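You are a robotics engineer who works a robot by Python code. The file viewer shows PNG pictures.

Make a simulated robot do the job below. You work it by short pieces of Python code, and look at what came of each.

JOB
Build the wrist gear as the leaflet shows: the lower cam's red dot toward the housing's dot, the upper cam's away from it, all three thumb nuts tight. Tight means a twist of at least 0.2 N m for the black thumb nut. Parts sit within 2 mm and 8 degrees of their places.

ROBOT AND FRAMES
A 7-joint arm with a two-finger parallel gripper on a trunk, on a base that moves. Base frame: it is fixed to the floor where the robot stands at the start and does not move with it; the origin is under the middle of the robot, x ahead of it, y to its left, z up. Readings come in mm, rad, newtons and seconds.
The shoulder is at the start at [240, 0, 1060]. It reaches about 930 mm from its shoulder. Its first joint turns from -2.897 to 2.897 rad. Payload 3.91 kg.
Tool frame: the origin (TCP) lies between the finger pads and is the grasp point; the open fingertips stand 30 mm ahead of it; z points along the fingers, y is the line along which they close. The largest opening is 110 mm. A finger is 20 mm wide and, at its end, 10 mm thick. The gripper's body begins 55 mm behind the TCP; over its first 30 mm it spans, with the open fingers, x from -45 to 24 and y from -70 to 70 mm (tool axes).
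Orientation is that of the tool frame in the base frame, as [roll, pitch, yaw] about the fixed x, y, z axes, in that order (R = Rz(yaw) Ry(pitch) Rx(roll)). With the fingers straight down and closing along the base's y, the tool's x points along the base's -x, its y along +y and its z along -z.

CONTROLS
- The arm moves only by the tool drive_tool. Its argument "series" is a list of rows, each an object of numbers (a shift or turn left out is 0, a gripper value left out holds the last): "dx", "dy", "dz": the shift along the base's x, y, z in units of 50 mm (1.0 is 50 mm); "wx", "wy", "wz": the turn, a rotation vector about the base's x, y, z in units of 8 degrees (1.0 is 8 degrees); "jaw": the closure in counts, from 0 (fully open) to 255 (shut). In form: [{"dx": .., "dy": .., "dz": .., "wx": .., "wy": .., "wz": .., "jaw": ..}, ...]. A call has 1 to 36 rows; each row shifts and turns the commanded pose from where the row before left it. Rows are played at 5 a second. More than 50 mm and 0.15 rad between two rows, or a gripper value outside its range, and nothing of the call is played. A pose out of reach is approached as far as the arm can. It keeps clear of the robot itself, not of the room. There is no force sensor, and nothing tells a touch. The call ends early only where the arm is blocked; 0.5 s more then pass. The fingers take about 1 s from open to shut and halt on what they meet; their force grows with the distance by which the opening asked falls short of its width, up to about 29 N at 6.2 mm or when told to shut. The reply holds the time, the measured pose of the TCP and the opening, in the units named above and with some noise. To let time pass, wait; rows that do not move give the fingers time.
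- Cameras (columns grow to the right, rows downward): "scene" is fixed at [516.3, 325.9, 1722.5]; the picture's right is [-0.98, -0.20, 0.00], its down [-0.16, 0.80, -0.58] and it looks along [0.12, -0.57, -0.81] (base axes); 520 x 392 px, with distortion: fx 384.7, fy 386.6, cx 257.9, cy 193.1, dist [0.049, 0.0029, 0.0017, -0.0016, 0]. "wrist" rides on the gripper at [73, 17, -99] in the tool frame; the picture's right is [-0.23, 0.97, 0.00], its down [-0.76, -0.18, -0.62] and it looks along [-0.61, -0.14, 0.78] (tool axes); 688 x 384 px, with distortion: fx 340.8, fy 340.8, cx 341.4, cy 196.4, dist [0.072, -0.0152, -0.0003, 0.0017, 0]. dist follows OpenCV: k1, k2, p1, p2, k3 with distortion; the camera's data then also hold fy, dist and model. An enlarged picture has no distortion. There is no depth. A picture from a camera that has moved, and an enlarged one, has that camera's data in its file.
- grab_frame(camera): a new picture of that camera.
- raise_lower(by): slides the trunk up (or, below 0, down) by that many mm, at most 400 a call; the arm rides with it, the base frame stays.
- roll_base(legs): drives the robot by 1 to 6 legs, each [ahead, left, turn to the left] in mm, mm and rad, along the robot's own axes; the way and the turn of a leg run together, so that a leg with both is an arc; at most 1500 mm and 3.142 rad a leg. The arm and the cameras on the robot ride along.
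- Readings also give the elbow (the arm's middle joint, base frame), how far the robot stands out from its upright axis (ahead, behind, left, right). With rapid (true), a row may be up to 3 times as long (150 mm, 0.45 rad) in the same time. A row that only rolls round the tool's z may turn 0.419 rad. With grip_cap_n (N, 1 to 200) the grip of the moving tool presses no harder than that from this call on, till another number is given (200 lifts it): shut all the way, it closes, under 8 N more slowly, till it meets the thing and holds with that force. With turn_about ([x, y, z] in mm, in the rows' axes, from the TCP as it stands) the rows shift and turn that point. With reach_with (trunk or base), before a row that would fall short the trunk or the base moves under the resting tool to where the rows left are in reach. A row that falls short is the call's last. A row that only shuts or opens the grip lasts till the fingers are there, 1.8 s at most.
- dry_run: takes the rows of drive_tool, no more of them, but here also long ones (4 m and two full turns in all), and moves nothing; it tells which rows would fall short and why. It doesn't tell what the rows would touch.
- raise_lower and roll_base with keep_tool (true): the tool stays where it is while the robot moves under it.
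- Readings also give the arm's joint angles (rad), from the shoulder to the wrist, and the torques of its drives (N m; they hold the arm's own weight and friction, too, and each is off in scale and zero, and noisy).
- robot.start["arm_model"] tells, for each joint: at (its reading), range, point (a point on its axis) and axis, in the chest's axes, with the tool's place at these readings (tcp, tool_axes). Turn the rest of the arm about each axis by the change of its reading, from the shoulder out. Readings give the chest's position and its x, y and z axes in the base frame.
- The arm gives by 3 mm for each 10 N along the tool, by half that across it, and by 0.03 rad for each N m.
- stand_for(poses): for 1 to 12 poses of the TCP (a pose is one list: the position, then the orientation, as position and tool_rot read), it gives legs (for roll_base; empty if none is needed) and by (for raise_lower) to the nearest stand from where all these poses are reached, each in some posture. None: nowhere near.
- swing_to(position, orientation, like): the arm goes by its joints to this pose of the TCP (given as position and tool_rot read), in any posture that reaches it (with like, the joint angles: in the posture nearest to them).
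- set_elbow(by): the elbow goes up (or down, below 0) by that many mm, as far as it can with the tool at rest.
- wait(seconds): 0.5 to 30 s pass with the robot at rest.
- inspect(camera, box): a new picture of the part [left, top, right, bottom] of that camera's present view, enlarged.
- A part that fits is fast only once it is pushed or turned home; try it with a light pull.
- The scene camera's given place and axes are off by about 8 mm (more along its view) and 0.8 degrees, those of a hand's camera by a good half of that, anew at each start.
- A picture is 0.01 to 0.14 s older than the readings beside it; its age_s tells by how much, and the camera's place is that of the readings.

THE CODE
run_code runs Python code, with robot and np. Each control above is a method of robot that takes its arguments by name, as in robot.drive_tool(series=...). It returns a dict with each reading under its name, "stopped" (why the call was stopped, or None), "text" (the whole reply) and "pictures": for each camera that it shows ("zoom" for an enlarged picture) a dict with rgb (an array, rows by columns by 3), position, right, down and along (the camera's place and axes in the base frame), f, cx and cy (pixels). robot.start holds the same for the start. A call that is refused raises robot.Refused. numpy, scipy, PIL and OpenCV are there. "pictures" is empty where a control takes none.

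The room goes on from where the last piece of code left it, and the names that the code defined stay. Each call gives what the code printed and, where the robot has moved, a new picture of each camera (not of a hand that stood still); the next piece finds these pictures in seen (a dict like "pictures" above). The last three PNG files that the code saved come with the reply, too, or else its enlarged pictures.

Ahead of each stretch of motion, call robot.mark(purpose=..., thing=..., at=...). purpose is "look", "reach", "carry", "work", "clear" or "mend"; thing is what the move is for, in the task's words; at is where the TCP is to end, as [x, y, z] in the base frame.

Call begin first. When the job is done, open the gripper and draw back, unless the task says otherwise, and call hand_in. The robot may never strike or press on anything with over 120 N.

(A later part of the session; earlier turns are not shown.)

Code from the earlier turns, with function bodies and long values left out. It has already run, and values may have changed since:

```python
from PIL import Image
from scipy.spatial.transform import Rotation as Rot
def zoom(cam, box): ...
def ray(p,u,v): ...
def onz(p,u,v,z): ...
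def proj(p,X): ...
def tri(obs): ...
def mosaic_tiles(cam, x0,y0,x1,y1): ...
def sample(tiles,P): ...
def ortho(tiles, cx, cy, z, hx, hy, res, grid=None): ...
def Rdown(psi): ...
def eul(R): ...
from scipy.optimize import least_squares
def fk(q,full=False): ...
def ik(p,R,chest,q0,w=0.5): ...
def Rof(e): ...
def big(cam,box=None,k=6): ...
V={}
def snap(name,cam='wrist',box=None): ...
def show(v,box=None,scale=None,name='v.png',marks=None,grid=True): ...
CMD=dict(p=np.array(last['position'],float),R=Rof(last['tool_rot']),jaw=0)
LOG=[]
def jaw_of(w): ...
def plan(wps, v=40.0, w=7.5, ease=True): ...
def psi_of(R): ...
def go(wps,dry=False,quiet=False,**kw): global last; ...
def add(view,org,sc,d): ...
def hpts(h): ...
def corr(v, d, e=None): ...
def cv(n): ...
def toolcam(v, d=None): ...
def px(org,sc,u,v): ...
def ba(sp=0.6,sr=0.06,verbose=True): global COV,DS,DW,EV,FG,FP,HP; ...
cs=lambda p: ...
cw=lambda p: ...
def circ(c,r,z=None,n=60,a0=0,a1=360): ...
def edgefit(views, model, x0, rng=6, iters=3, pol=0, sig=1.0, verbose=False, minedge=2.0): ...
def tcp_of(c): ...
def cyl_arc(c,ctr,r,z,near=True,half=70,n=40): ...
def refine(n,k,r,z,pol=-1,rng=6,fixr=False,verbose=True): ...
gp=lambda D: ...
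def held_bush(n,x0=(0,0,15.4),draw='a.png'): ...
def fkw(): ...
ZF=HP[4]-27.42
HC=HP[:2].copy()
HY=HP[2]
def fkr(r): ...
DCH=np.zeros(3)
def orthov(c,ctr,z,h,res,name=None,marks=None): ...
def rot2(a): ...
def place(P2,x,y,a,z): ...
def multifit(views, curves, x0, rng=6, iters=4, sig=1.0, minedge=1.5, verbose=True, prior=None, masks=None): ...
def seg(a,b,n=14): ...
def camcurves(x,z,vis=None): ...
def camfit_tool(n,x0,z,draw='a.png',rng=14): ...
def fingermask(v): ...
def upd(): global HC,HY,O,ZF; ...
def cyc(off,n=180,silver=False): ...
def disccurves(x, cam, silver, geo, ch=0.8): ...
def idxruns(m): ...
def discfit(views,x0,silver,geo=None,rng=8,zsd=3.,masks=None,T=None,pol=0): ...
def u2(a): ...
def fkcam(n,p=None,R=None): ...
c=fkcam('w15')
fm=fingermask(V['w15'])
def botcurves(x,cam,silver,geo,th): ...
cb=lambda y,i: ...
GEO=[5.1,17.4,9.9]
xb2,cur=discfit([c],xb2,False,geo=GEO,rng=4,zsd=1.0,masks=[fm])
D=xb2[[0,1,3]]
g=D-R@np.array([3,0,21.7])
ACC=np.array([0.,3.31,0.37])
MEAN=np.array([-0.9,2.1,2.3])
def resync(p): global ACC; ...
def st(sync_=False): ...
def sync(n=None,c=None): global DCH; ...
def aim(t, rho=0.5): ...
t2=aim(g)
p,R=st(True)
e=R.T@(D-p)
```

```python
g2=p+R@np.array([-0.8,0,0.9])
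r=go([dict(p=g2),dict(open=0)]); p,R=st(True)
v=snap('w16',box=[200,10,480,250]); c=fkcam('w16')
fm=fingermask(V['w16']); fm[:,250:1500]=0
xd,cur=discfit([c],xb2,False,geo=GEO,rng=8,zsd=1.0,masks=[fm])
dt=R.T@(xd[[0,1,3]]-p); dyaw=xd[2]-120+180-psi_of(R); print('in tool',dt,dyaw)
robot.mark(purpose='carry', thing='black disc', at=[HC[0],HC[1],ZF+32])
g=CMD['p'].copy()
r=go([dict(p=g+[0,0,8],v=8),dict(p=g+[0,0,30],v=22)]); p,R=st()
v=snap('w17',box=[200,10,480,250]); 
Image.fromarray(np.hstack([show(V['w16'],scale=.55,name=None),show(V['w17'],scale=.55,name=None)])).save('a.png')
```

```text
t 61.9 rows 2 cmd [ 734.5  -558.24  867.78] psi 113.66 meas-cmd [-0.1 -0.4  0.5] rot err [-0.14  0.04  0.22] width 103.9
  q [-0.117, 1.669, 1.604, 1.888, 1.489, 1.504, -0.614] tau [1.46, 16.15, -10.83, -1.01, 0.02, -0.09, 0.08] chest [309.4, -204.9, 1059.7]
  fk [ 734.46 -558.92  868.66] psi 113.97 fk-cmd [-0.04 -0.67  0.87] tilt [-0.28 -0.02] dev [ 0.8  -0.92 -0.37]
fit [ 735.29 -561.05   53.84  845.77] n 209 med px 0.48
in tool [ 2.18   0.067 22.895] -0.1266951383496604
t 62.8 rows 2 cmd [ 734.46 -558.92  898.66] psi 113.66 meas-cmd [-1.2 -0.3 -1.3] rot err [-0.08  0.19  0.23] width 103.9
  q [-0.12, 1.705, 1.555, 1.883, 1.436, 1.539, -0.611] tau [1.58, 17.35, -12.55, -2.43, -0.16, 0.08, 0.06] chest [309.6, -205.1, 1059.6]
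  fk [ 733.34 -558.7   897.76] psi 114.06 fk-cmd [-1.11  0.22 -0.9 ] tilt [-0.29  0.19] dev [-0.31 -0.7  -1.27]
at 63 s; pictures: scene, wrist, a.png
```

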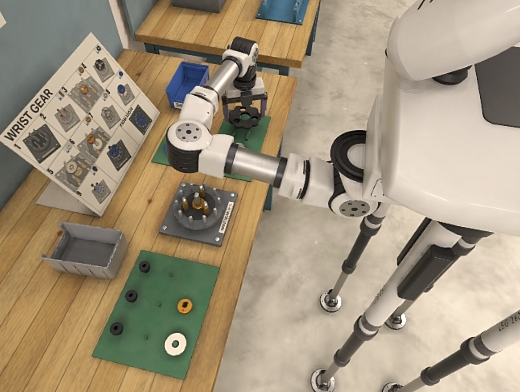

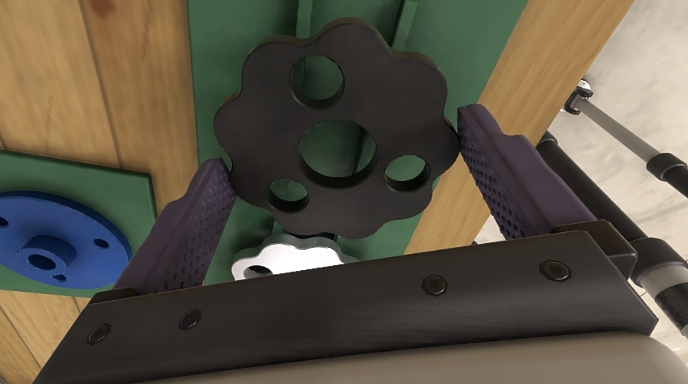

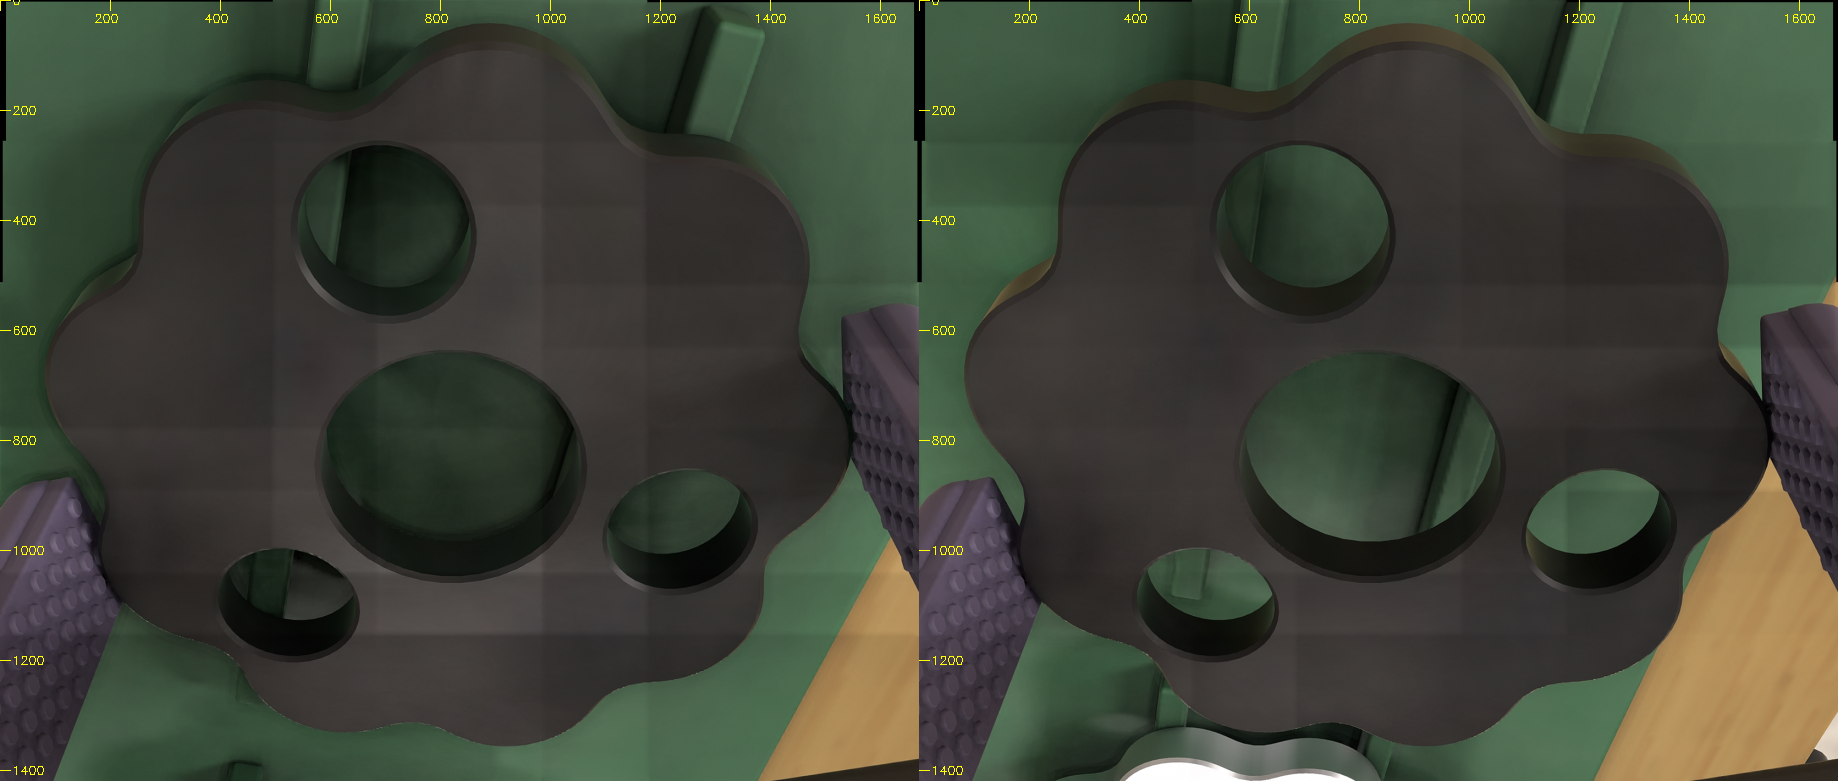

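```python
p,R=st(True); c=fkcam('w17')
x0=np.r_[(p+R@dt)[:2],psi_of(R)+dyaw-60,(p+R@dt)[2]]
xd,cur=discfit([c],x0,False,geo=GEO,rng=6,zsd=1.0,masks=[fm])
dt=R.T@(xd[[0,1,3]]-p); dyaw=xd[2]-120+180-psi_of(R); print('in tool',dt,dyaw)
psi_t=HY+180-dyaw-0.15; tgD=np.r_[HC+3*u2(HY),ZF+10]; tg=tgD-Rdown(psi_t)@dt; print(psi_t,tg)
t2=aim(tg,0)
r=go([dict(p=[742,-500,945],psi=108),dict(p=[762,-360,962],psi=97),dict(p=[t2[0],t2[1]-15,962],psi=psi_t,v=35),dict(p=[t2[0],t2[1],960],v=15),dict(p=[t2[0],t2[1],947.5],v=7)]); p,R=st()
v=snap('w18',box=[180,0,520,260]); c=fkcam('w18')
def hous_marks(c):
    P=hpts(HP)
    M=[proj(c,circ(P['r%d'%k],2.6,None,16)) for k in range(10)]+[proj(c,circ(P['o%d'%k],3,None,16)) for k in range(3)]+[proj(c,circ(P['o%d'%k],6.5,ZF+30.5,24)) for k in range(3)]
    M+=[proj(c,seg(P[a],P[b],20)) for a,b in (('l0','l1'),('l1','l3'),('l3','l2'),('l2','l0'))]+[proj(c,circ(P[k],1,None,8)) for k in ('bmm','bpm','bpp','bmp')]
    return M
show(v,name='a.png',marks=hous_marks(c))
```

```text
fk [ 733.34 -558.7   897.76] psi 114.06 fk-cmd [-1.11  0.22 -0.9 ] tilt [-0.29  0.19] dev [-0.31 -0.7  -1.27]
fit [ 734.05 -560.85   53.88  874.93] n 211 med px 0.50
in tool [ 2.177  0.114 22.836] -0.1854727450782292
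88.72805086317962 [ 777.928 -211.904  894.686]
t 65.9 rows 14 cmd [ 777.61 -212.6   947.5 ] psi 88.73 meas-cmd [ 0.2  1.6 -1.8] rot err [-0.06  0.09  0.23] width 103.9
  q [-1.105, 1.644, 1.339, 2.238, 1.367, 1.709, 0.435] tau [1.33, 13.86, -10.65, -2.86, -0.03, -0.03, 0.09] chest [310.3, -204.4, 1060.4]
  fk [ 776.14 -211.49  944.53] psi 88.90 fk-cmd [-1.48  1.11 -2.97] tilt [0.13 0.14] dev [-1.79  0.41 -4.23]
a.png origin 0 0 scale 0.7157
at 66 s; pictures: scene, wrist, a.png
```

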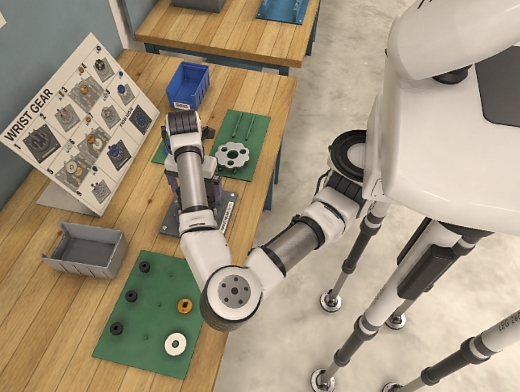

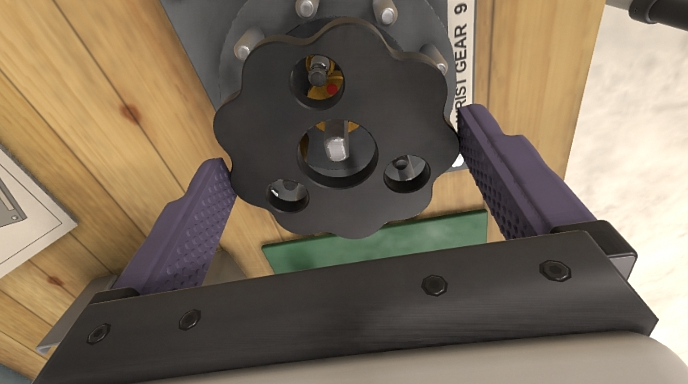

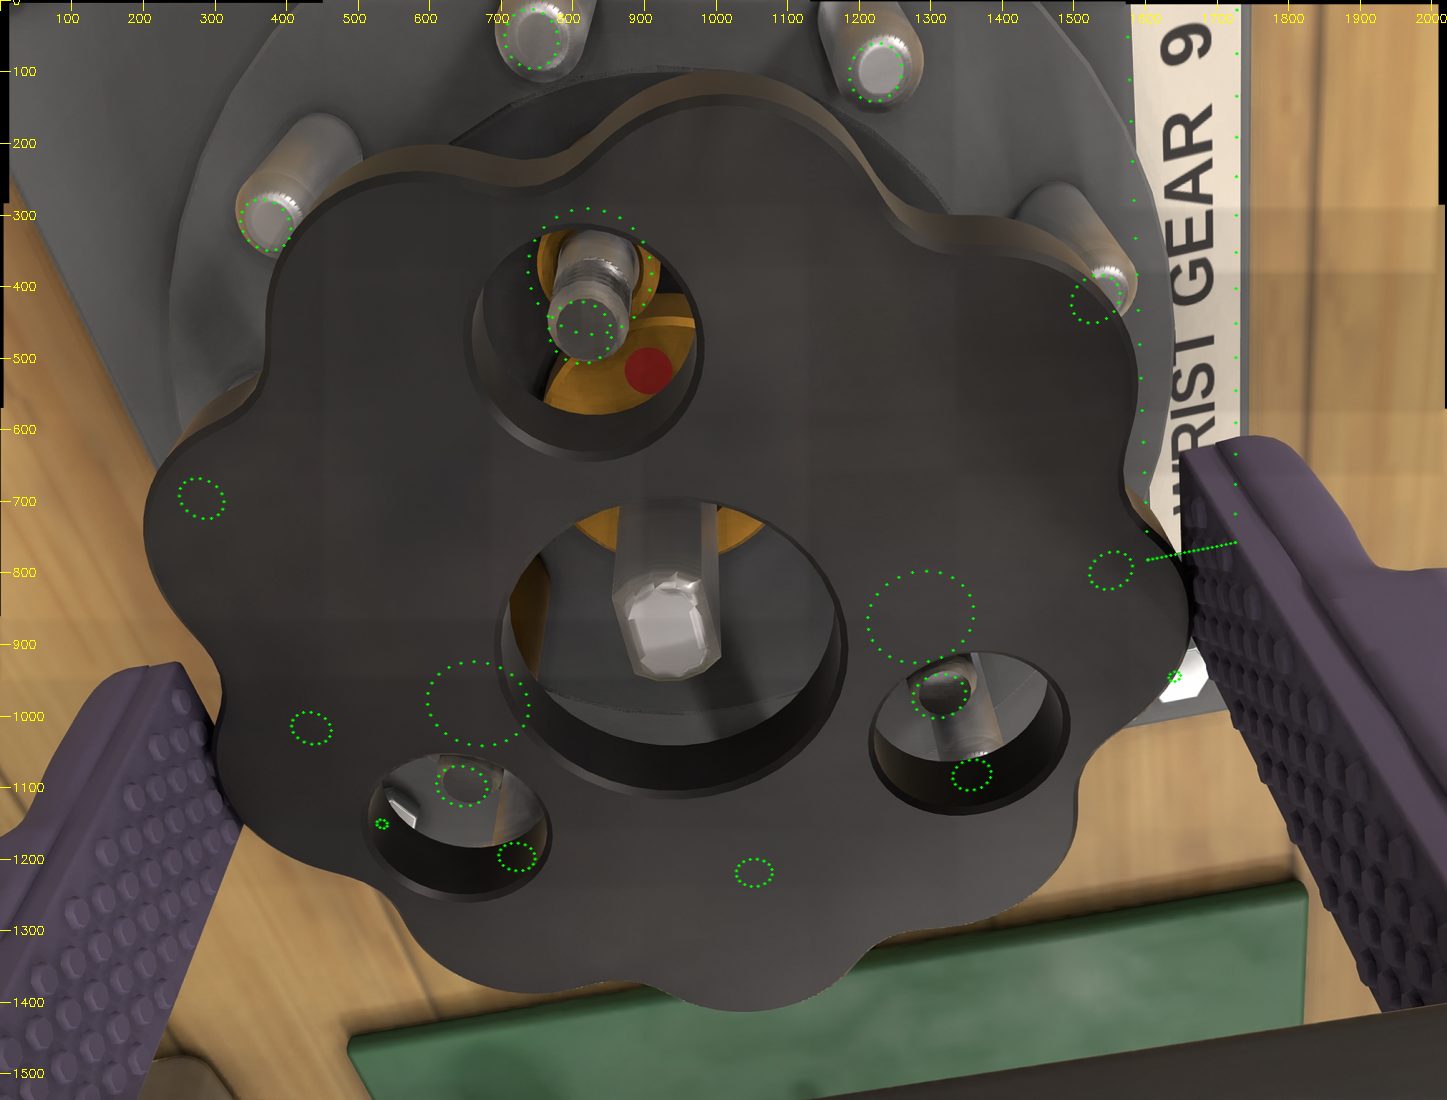

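```python
def pnp(n,marks,org,sc,c=None,sp=1.0,sr=0.08):
    c=fkcam(n) if c is None else c; P=hpts(HP); ks=list(marks)
    uv=np.array([px(org,sc,*marks[k]) for k in ks]); X=np.array([P[k] for k in ks])
    f=lambda e:np.r_[(proj(corr(c,np.zeros(6),e),X)-uv).ravel()/1.2,e[:3]/sp,e[3:]/sr]
    s=least_squares(f,np.zeros(6),loss='soft_l1',f_scale=2); e=s.x
    c2=corr(c,np.zeros(6),e); print('pnp',e.round(2),'res',np.abs(proj(c2,X)-uv).max(1).round(1)); V[n]['c']=c2
    return c2
c=pnp('w18',dict(r0=(537,35),r9=(882,68),r1=(271,221),o0=(588,329),sh=(666,631),o2=(945,693),o1=(467,783)),(0,0),.7157)
p,R=sync(c=c)
x0=np.r_[(p+R@dt)[:2],psi_of(R)+dyaw-60,(p+R@dt)[2]]
fm=fingermask(V['w18']); fm[:,340:1620]=0
xd,cur=discfit([c],x0,False,geo=GEO,rng=5,zsd=1.0,masks=[fm])
print('in tool',R.T@(xd[[0,1,3]]-p),xd[2]-120+180-psi_of(R))
print('disc err',xd[:2]-tgD[:2],'yaw err',xd[2]-120-HY,'bottom',xd[3]-10)
```

```text
pnp [ 0.73  0.13  0.21  0.01  0.01 -0.01] res [0.8 0.3 0.5 1.9 3.8 0.6 0.4]
true [ 776.87 -211.35  944.75] psi 88.89 tilt [0.14 0.15] true-cmd [-0.75  1.25 -2.75] true-fk [0.73 0.14 0.22]
fit [ 776.57 -213.51   28.55  922.2 ] n 175 med px 0.68
in tool [ 2.224  0.191 22.539] -0.340233107106215
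disc err [-1.192  0.563] yaw err -0.14428283442994427 bottom 912.2033556637701
at 66 s; pictures: none, as the robot has not moved
```

```python
tg=p+np.r_[tgD[:2]-xd[:2],0]; dt=R.T@(xd[[0,1,3]]-p); dyaw=xd[2]-120+180-psi_of(R)
t2=aim(tg,.7)
r=go([dict(p=[t2[0],t2[1],942]),dict(p=[t2[0],t2[1],928.0],v=5)]); p,R=st()
print('err',(p+R@dt)[:2]-tgD[:2],'bottom',(p+R@dt)[2]-10,'yaw err',psi_of(R)+dyaw-180-HY)
v=snap('w19',box=[180,0,520,260]); c=fkcam('w19'); show(v,name='a.png',marks=hous_marks(c))
```

```text
t 67.7 rows 4 cmd [ 777.74 -211.75  928.  ] psi 88.73 meas-cmd [ 1.7 -2.6  2.4] rot err [-0.06  0.09  0.23] width 103.9
  q [-1.101, 1.627, 1.375, 2.243, 1.403, 1.688, 0.433] tau [0.98, 14.32, -11.45, -1.96, -0.13, 0.06, 0.02] chest [310.3, -204.4, 1060.4]
  fk [ 778.93 -213.52  929.82] psi 88.90 fk-cmd [ 1.19 -1.77  1.82] tilt [-0.02  0.05] dev [ 0.13 -1.22 -2.2 ]
err [ 0.913 -1.668] bottom 897.2829893260957 yaw err -0.1347455738799681
a.png origin 0 0 scale 0.7157
at 68 s; pictures: scene, wrist, a.png
```

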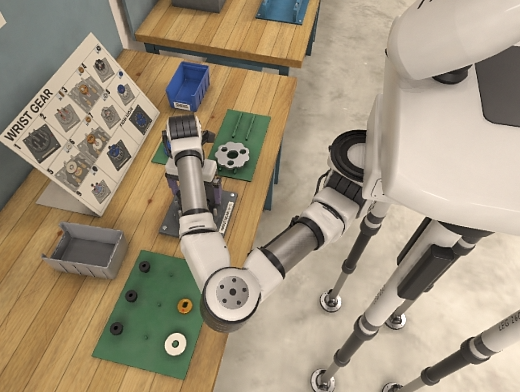

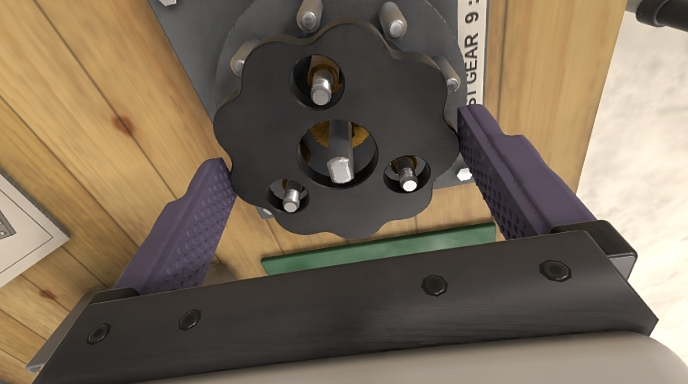

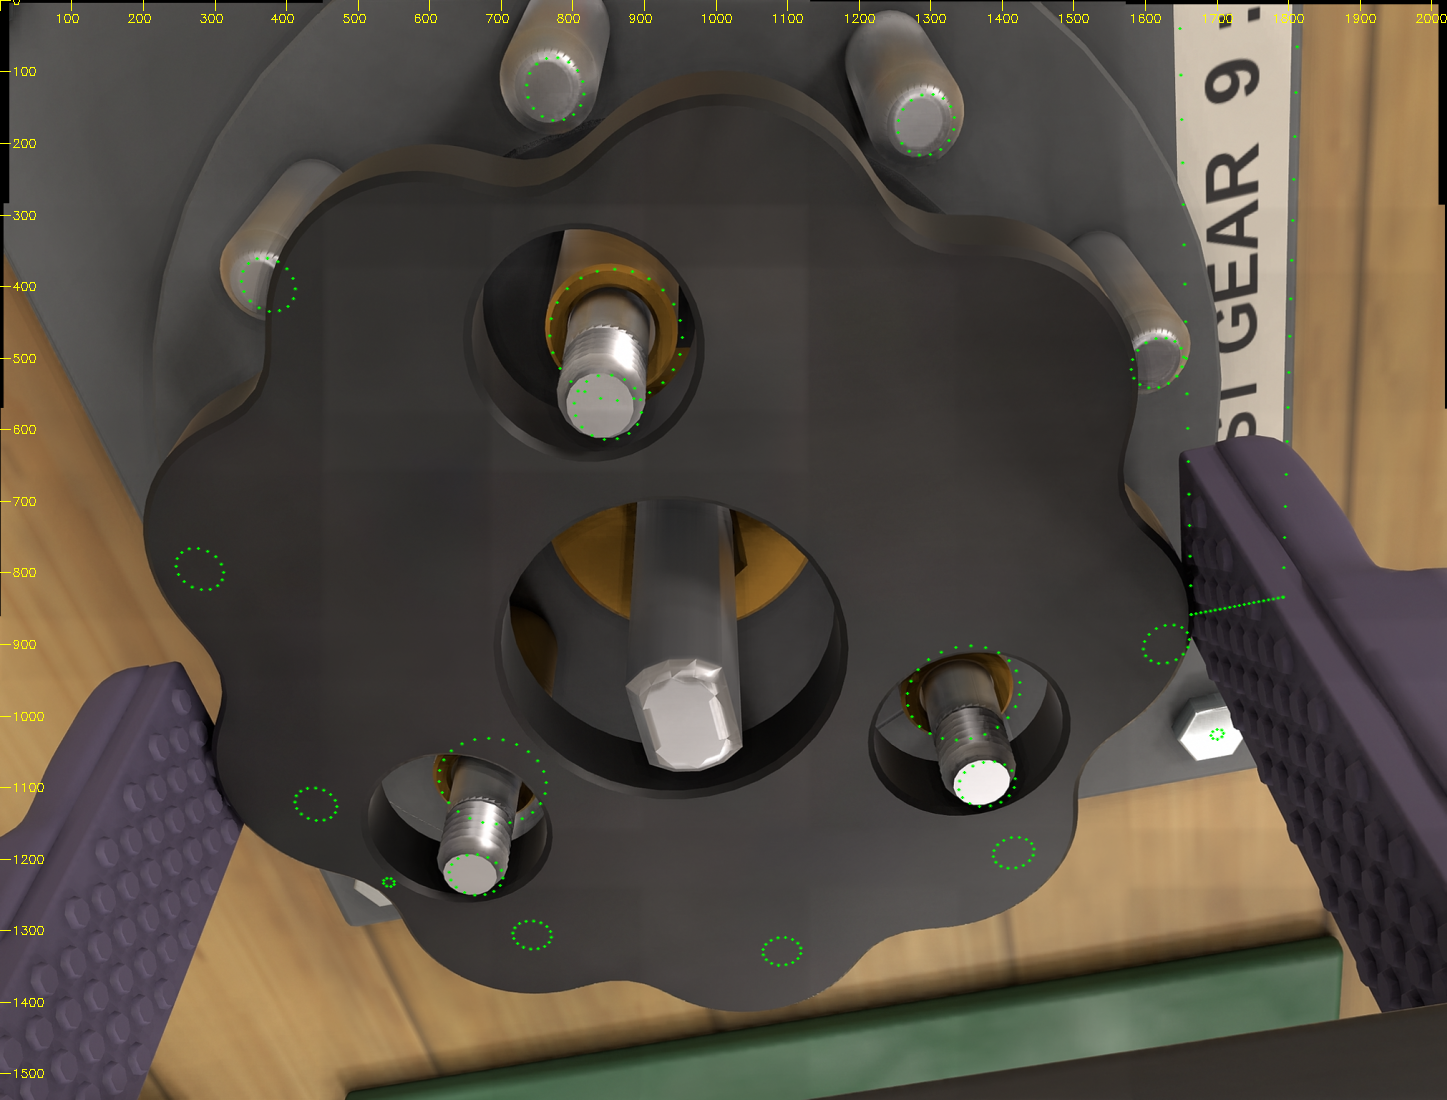

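```python
c=pnp('w19',dict(r0=(551,87),r9=(919,122),o0=(599,405),o1=(470,874),o2=(981,782),sh=(686,724)),(0,0),.7157)
p,R=sync(c=c)
def derr():
    p,R=fkw(); e=(p+R@dt)[:2]-tgD[:2]; print('  disc err',e.round(2),'bottom %.1f'%((p+R@dt)[2]-10),'yaw err %.2f'%(psi_of(R)+dyaw-180-HY)); return e
e=derr()
t2=p+np.r_[-0.6*e,0]
r=go([dict(p=[t2[0],t2[1],p[2]-3.0],n=2)]); p,R=st(True); e=derr()
```

```text
pnp [-0.49  0.36  0.03 -0.02  0.01 -0.  ] res [3.8 0.7 2.7 0.8 0.5 1.4]
true [ 778.42 -213.19  929.82] psi 88.90 tilt [-0.04  0.06] true-cmd [ 0.68 -1.44  1.82] true-fk [-0.51  0.33  0.  ]
  disc err [ 0.4  -1.34] bottom 897.3 yaw err -0.13
t 68.6 rows 2 cmd [ 778.18 -212.39  926.82] psi 88.73 meas-cmd [0.3 0.3 0.7] rot err [-0.06  0.09  0.23] width 103.9
  q [-1.108, 1.621, 1.382, 2.244, 1.41, 1.686, 0.438] tau [1.04, 13.79, -10.96, -2.08, -0.02, -0.03, 0.06] chest [310.3, -204.4, 1060.4]
  fk [ 778.46 -210.71  926.49] psi 89.02 fk-cmd [ 0.28  1.68 -0.33] tilt [-0.08  0.15] dev [-0.1   0.79 -2.53]
  disc err [0.41 1.12] bottom 894.0 yaw err -0.01
at 69 s; pictures: scene, wrist
```

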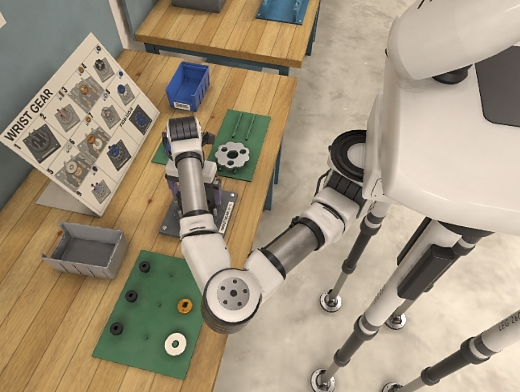

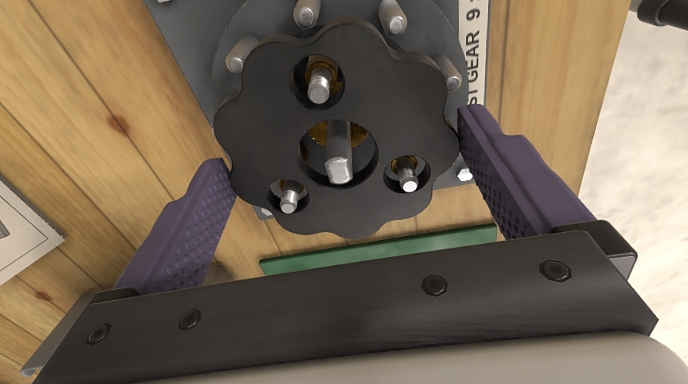

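```python
r=go([dict(p=p+[-.1,-.1,-9],v=2.25)]); p,R=st(True); e=derr()
```

```text
t 69.9 rows 5 cmd [ 778.36 -210.81  917.49] psi 88.73 meas-cmd [-0.7  0.3  1.7] rot err [-0.06  0.09  0.23] width 103.9
  q [-1.11, 1.613, 1.401, 2.25, 1.429, 1.676, 0.438] tau [0.63, 14.11, -11.35, -1.74, -0.03, 0.07, 0.01] chest [310.2, -204.5, 1060.4]
  fk [ 778.23 -210.63  918.61] psi 88.97 fk-cmd [-0.14  0.17  1.12] tilt [-0.03  0.09] dev [-0.23  0.96 -1.41]
  disc err [0.2  1.21] bottom 886.1 yaw err -0.06
at 70 s; pictures: scene, wrist
```

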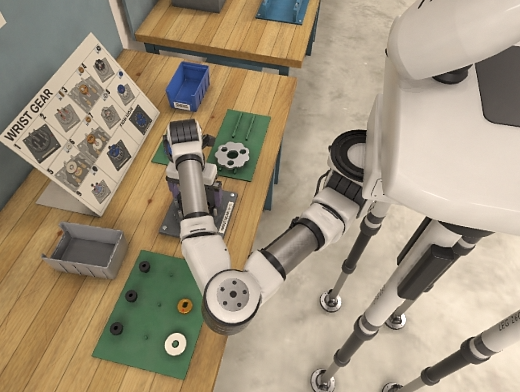

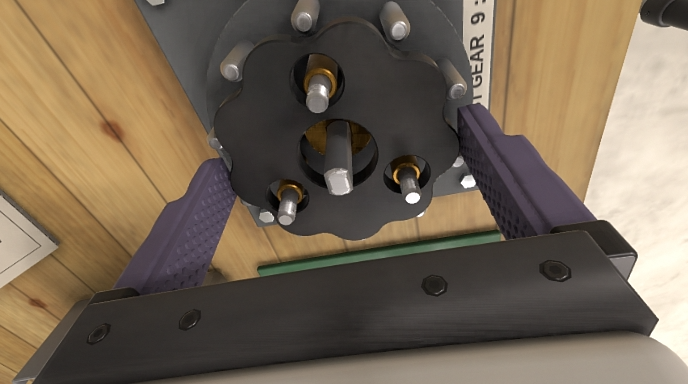

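```python
z0=p[2]
r=go([dict(p=p+[-.1,-.35,-12.5],v=5),dict(p=p+[-.1,-.35,-18],v=2)]); p,R=st(True); e=derr()
if (p+R@dt)[2]-10<869.3:
    r=go([dict(p=p+[0,0,ZF-0.6-((p+R@dt)[2]-10)],v=2.5)]); p,R=st(True); e=derr()
v=snap('w20',box=[180,0,520,260]); c=fkcam('w20'); show(v,name='a.png')
```

```text
t 71.3 rows 6 cmd [ 778.13 -210.98  900.61] psi 88.73 meas-cmd [-0.7 -0.3  0.7] rot err [-0.34  0.1   0.06] width 103.9
  q [-1.115, 1.59, 1.443, 2.26, 1.471, 1.651, 0.44] tau [-0.23, 14.02, -10.34, -1.89, 0.2, 0.64, 0.04] chest [310.1, -204.5, 1060.5]
  fk [ 777.97 -211.32  900.71] psi 88.89 fk-cmd [-0.16 -0.34  0.11] tilt [-0.39  0.04] dev [-0.39  0.62 -1.3 ]
  disc err [-0.05  0.38] bottom 868.2 yaw err -0.15
t 72.2 rows 3 cmd [ 777.97 -211.32  893.77] psi 88.73 meas-cmd [-0.6 -1.1  0.9] rot err [-0.23  0.04  0.11] width 103.9
  q [-1.115, 1.585, 1.459, 2.262, 1.485, 1.646, 0.438] tau [1.5, 14.03, -9.79, -1.32, 0.07, 0.22, -0.06] chest [310.1, -204.3, 1060.5]
  fk [ 777.7  -210.89  894.54] psi 88.97 fk-cmd [-0.27  0.43  0.77] tilt [-0.17  0.13] dev [-0.66  1.05 -0.54]
  disc err [-0.35  0.9 ] bottom 862.0 yaw err -0.06
a.png origin 0 0 scale 0.7157
at 72 s; pictures: scene, wrist, a.png
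```

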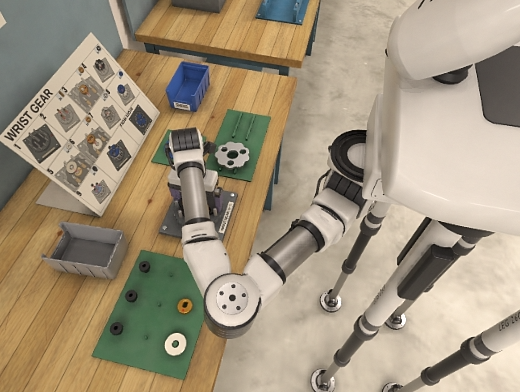

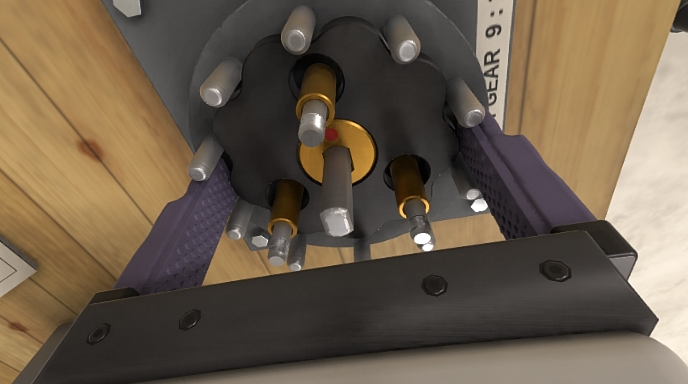

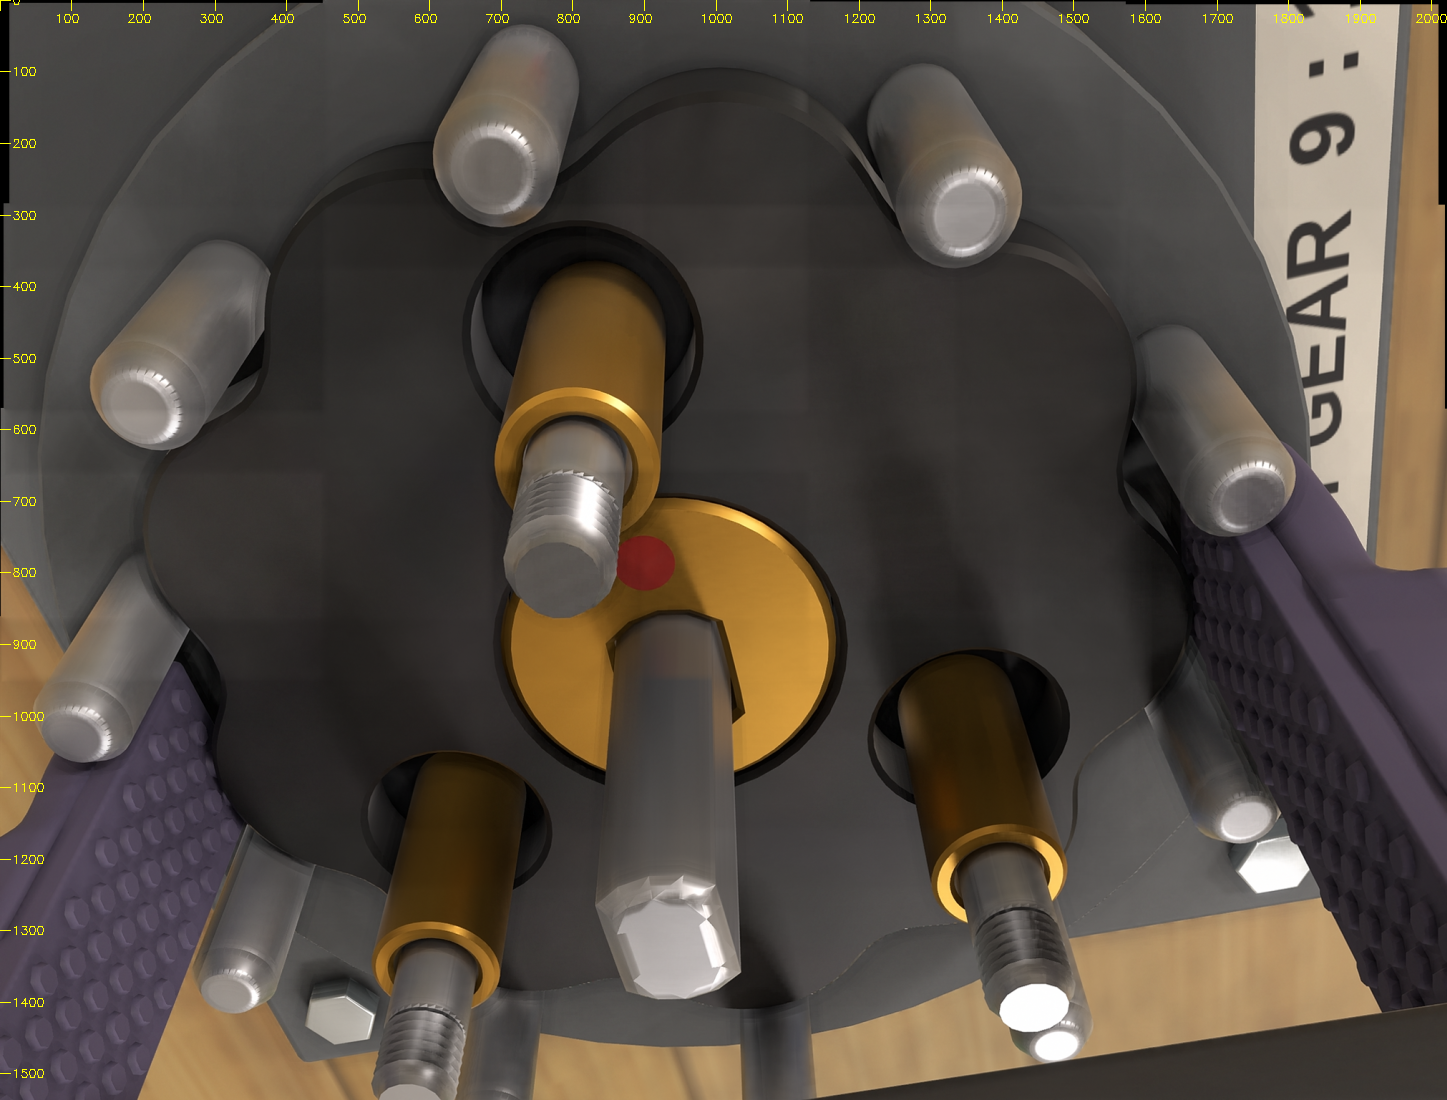

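```python
def logof(n): return [l for l in LOG if np.allclose(l['r']['joint angles'],V[n]['q'])][0]['r']
c8=fkcam('w8',*fkr(logof('w8'))); c10=fkcam('w10',*fkr(logof('w10'))); c0=cv('s0')
w0=onz(c0,*px((420,1000),2,532,1010),836)
print(tri([(c0,*px((420,1000),2,532,1010)),(c8,*px((0,0),.4625,1244,118))]))
ims=[orthov(c,w0,836,30,.1) for c in (c0,c8,c10)]
Image.fromarray(np.hstack(ims)).save('a.png')
show(V['w8'],[2150,0,3240,700],name='b.png'); show(V['w10'],[1300,900,1900,1480],name='c.png')
```

```text
(array([725.185, 130.263, 839.515]), [0.54, 0.54])
b.png origin 2150 0 scale 1.3761
c.png origin 1300 900 scale 1.9064
at 72 s; pictures: a.png, b.png, c.png
```

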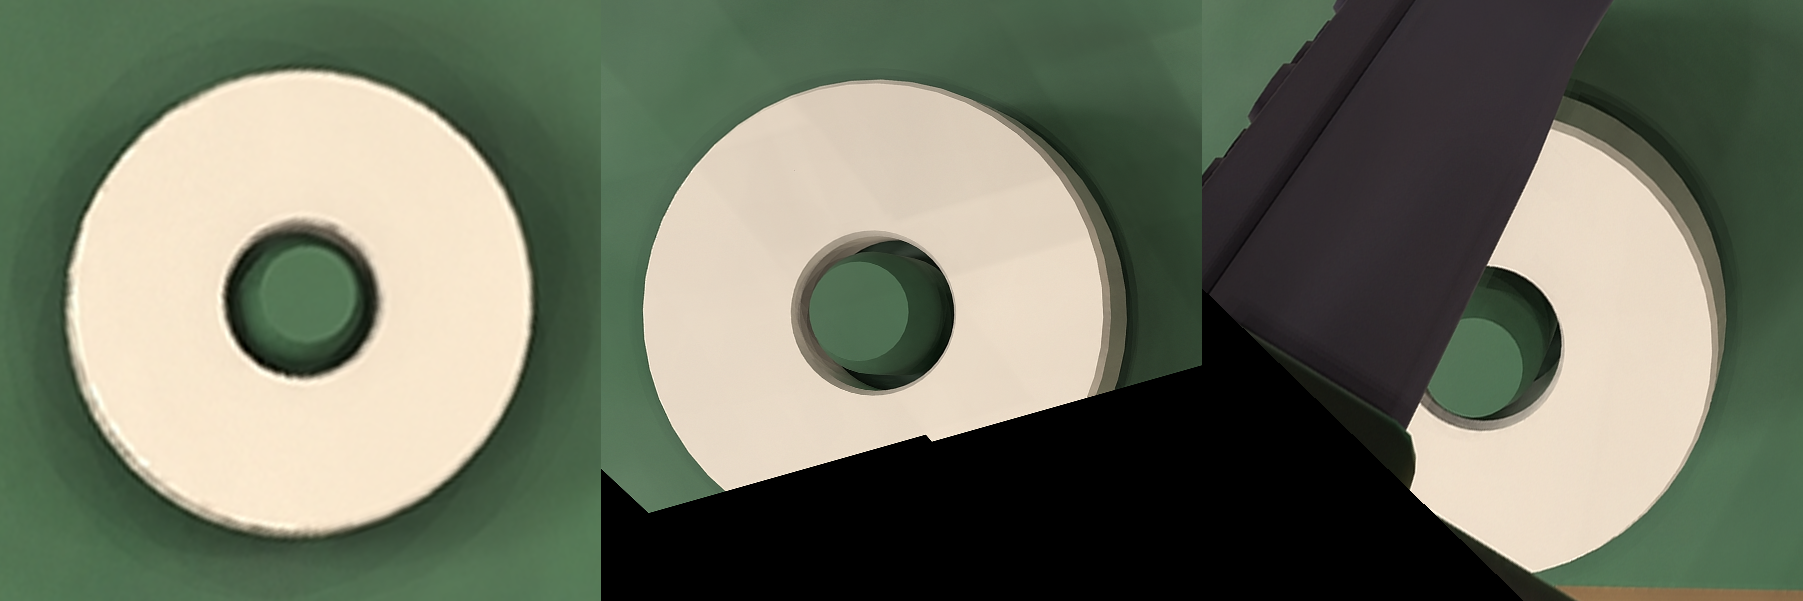

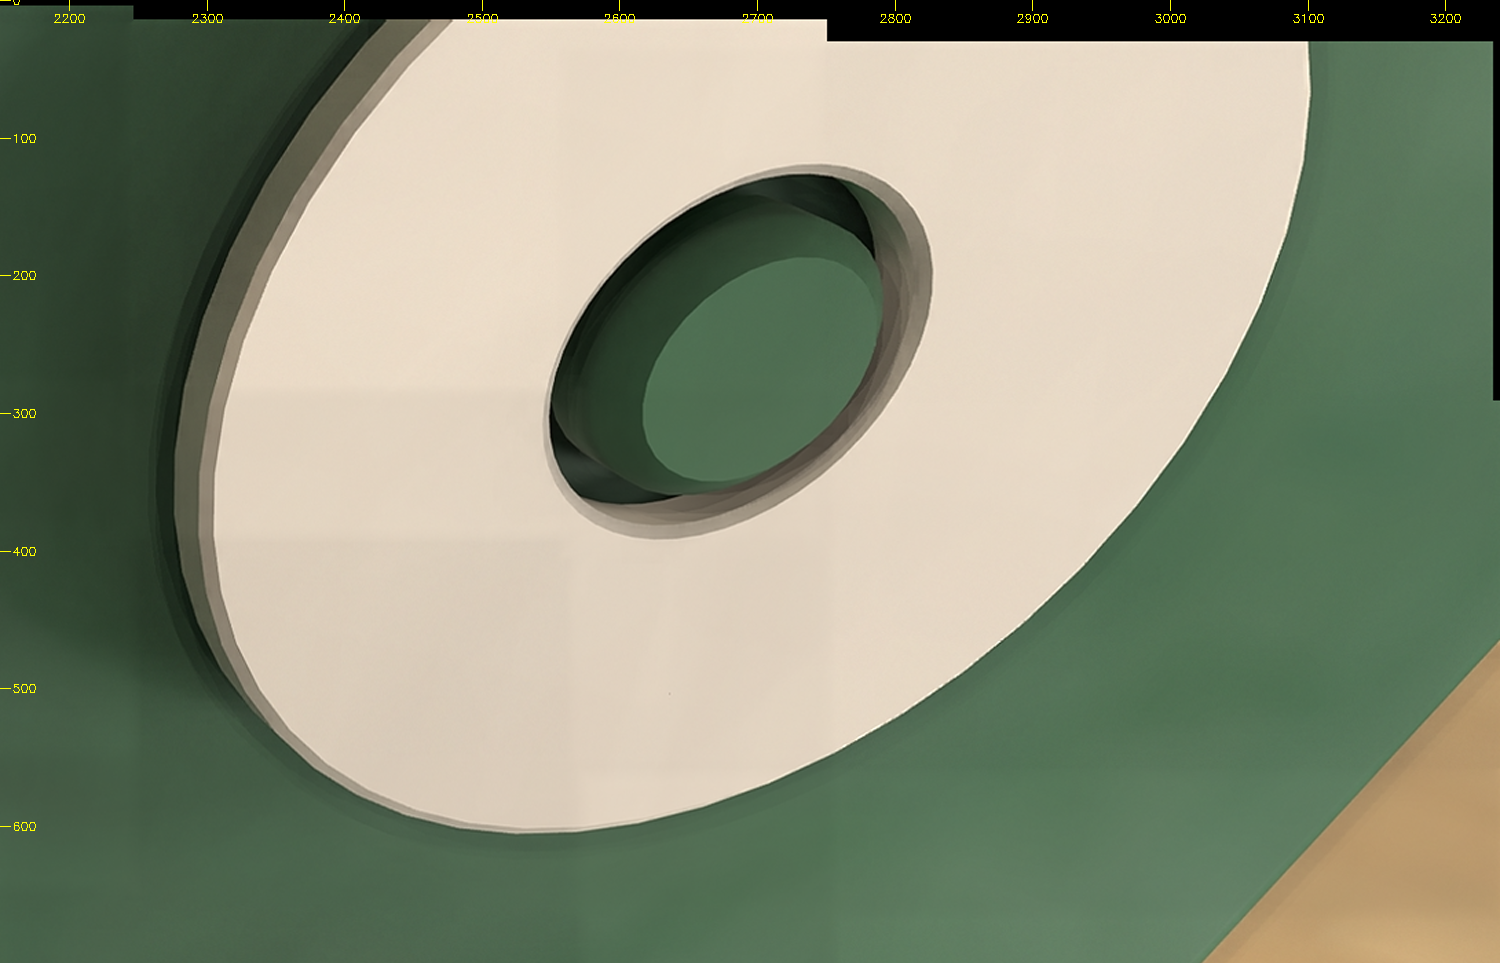

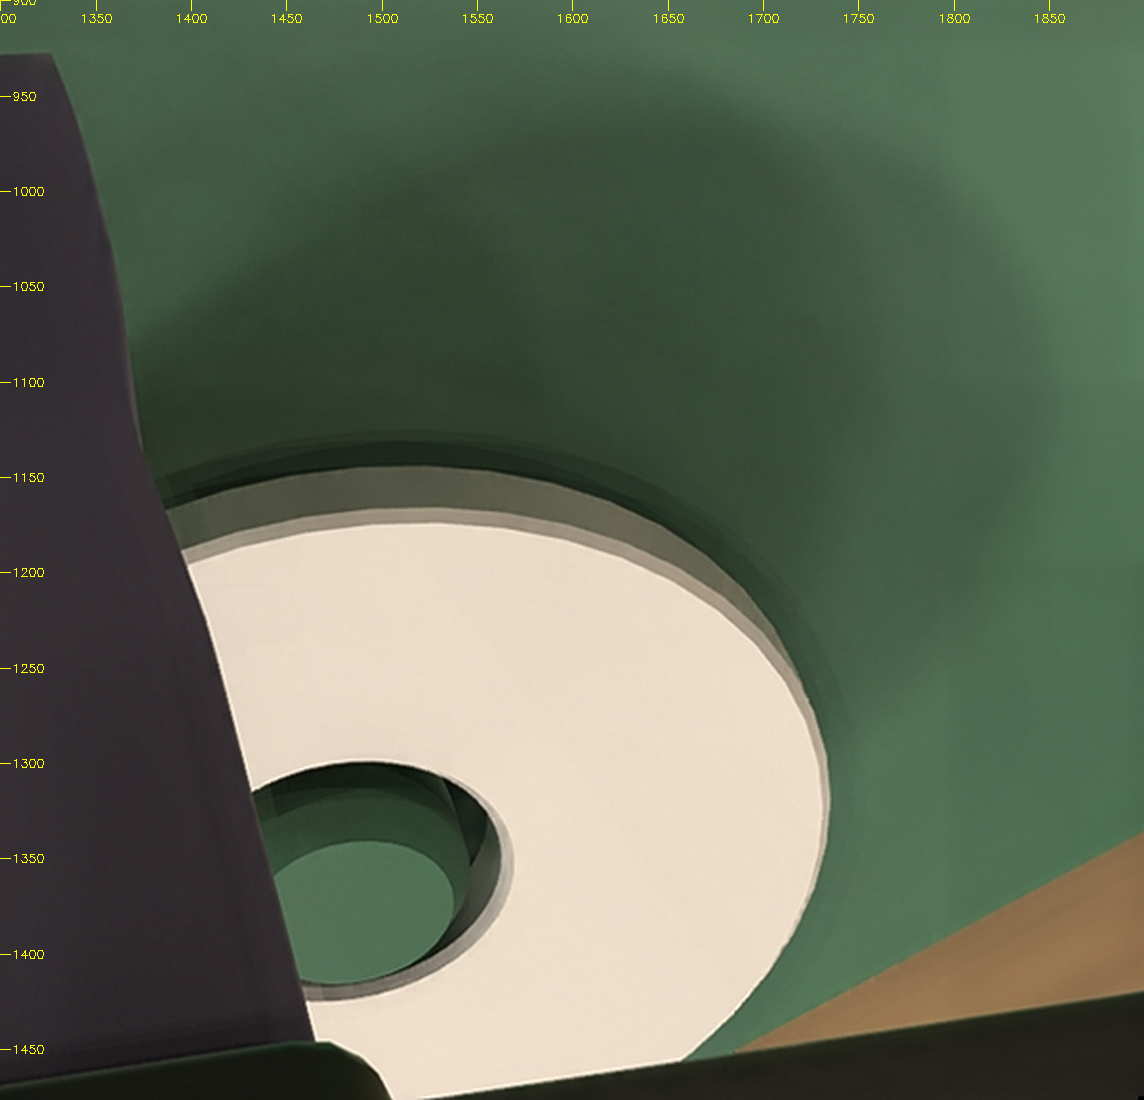

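```python
def wcur(x,i): return [(circ(x,x[3],x[2],80),circ(x,x[3]+1,x[2],80),-1),(circ(x,x[4],x[2],40),circ(x,x[4]+1,x[2],40),1)]
vs=[c0,c8,c10]
xw=multifit(vs,wcur,[725.2,130.3,839.5,22.6,8.0],rng=10,masks=[None,None,fingermask(V['w10'])])
for c in (c10,c8):
    y=edgefit([c],lambda y,i:(cyl_arc(c,xw,xw[3]+.5,y[0],True,50),cyl_arc(c,xw,xw[3]+1.5,y[0],True,50)),[xw[2]-3],rng=8,verbose=True,pol=-1)
show(V['w10'],[1300,1100,1800,1480],name='c.png',marks=[proj(c10,cc[0]) for cc in wcur(xw,0)]+[proj(c10,circ(xw,xw[3]+.5,y[0],80))])
```

```text
fit [725.   130.01 839.45  22.42   7.99] n 198 med px 0.51
fit [836.03] n 23 med px 0.26
fit [835.9] n 25 med px 0.16
c.png origin 1300 1100 scale 2.9178
at 72 s; pictures: c.png
```

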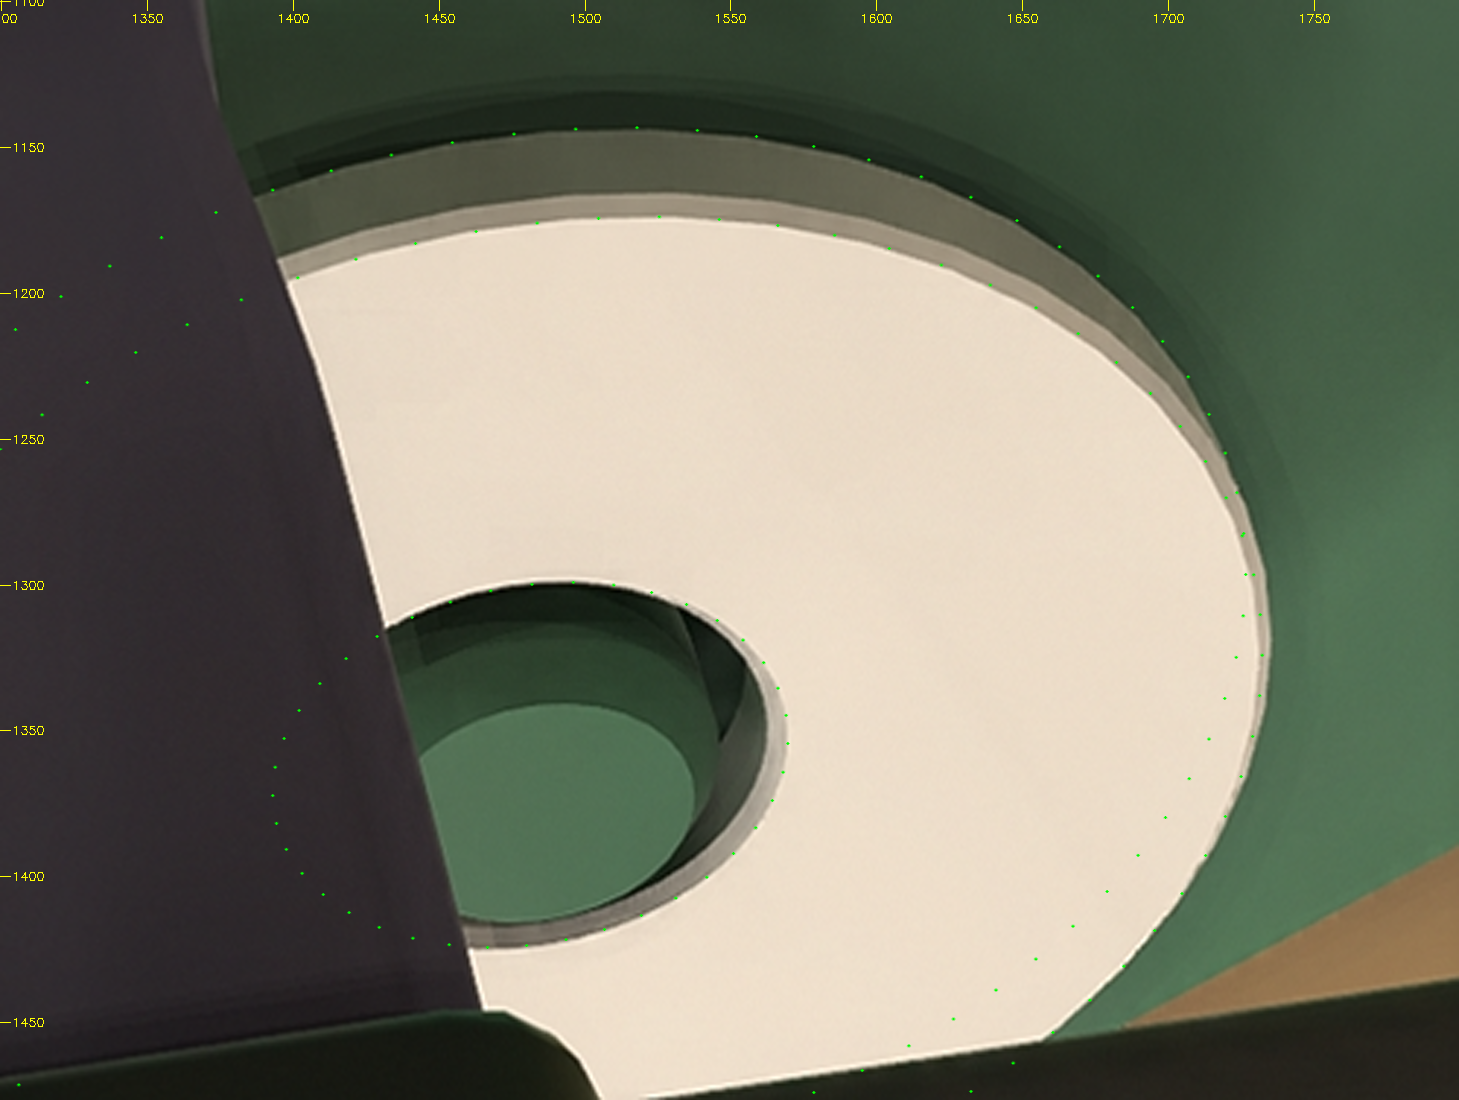

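```python
p,R=st(True)
robot.mark(purpose='clear', thing='black disc', at=[p[0],p[1],954])
r=go([dict(open=110),dict(p=[p[0],p[1]-.3,908],v=14),dict(p=[p[0],p[1]-.3,924],v=16),dict(p=[p[0],p[1],954],v=30)],quiet=True); st(True)
psi_w=88.6; gw=np.r_[xw[:2]+4*u2(psi_w+180),864.0]
robot.mark(purpose='reach', thing='white washer', at=gw.tolist())
t2=aim(gw,0)
r=go([dict(p=[765,-130,955],psi=psi_w,open=60),dict(p=[t2[0],t2[1]-20,912]),dict(p=[t2[0],t2[1],892]),dict(p=[t2[0],t2[1],t2[2]+9],v=10)]); p,R=st(True)
v=snap('w21',box=[220,50,460,230]); c=fkcam('w21')
def wcur2(x,i): return wcur(np.r_[x[:3],22.42,7.99],i)
x2=multifit([c],wcur2,xw[:3],rng=16,iters=5,prior=lambda x:np.array([(x[2]-xw[2])/.7]),masks=[fingermask(v)])
print('in tool',R.T@(x2-p))
show(v,name='a.png',marks=[proj(c,cc[0]) for cc in wcur2(x2,0)])
s=snap('s3','scene',box=[160,178,245,243]); c=cv('s3')
show(s,name='b.png',scale=2.4,marks=[proj(c,place(cyc(5.9)[0],*tgD[:2],HY,ZF+10))])
```

```text
fk [ 777.7  -210.89  894.54] psi 88.97 fk-cmd [0. 0. 0.] tilt [-0.17  0.13] dev [-0.66  1.05 -0.54]
  fk [ 777.31 -210.83  953.87] psi 88.96 fk-cmd [-0.39  0.06 -0.13] tilt [-0.17  0.02] dev [-1.05  1.11 -0.67]
t 77.2 rows 13 cmd [723.86 127.13 872.33] psi 88.60 meas-cmd [ 0.2 -0.3 -0. ] rot err [-0.23  0.04  0.24] width 59.9
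  q [-1.792, 1.573, 1.518, 1.963, 1.546, 1.62, 1.417] tau [1.05, 15.15, -10.53, -0.84, -0.08, 0.01, 0.04] chest [310.4, -205.2, 1056.6]
  fk [725.2  126.98 871.72] psi 89.00 fk-cmd [ 1.34 -0.15 -0.62] tilt [-0.13  0.1 ] dev [ 0.29  0.96 -1.28]
fit [725.03 130.24 839.61] n 106 med px 0.42
in tool [-3.337  0.175 32.103]
a.png origin 0 0 scale 1.028
b.png origin 0 0 scale 2.4
at 77 s; pictures: scene, wrist, a.png, b.png
```

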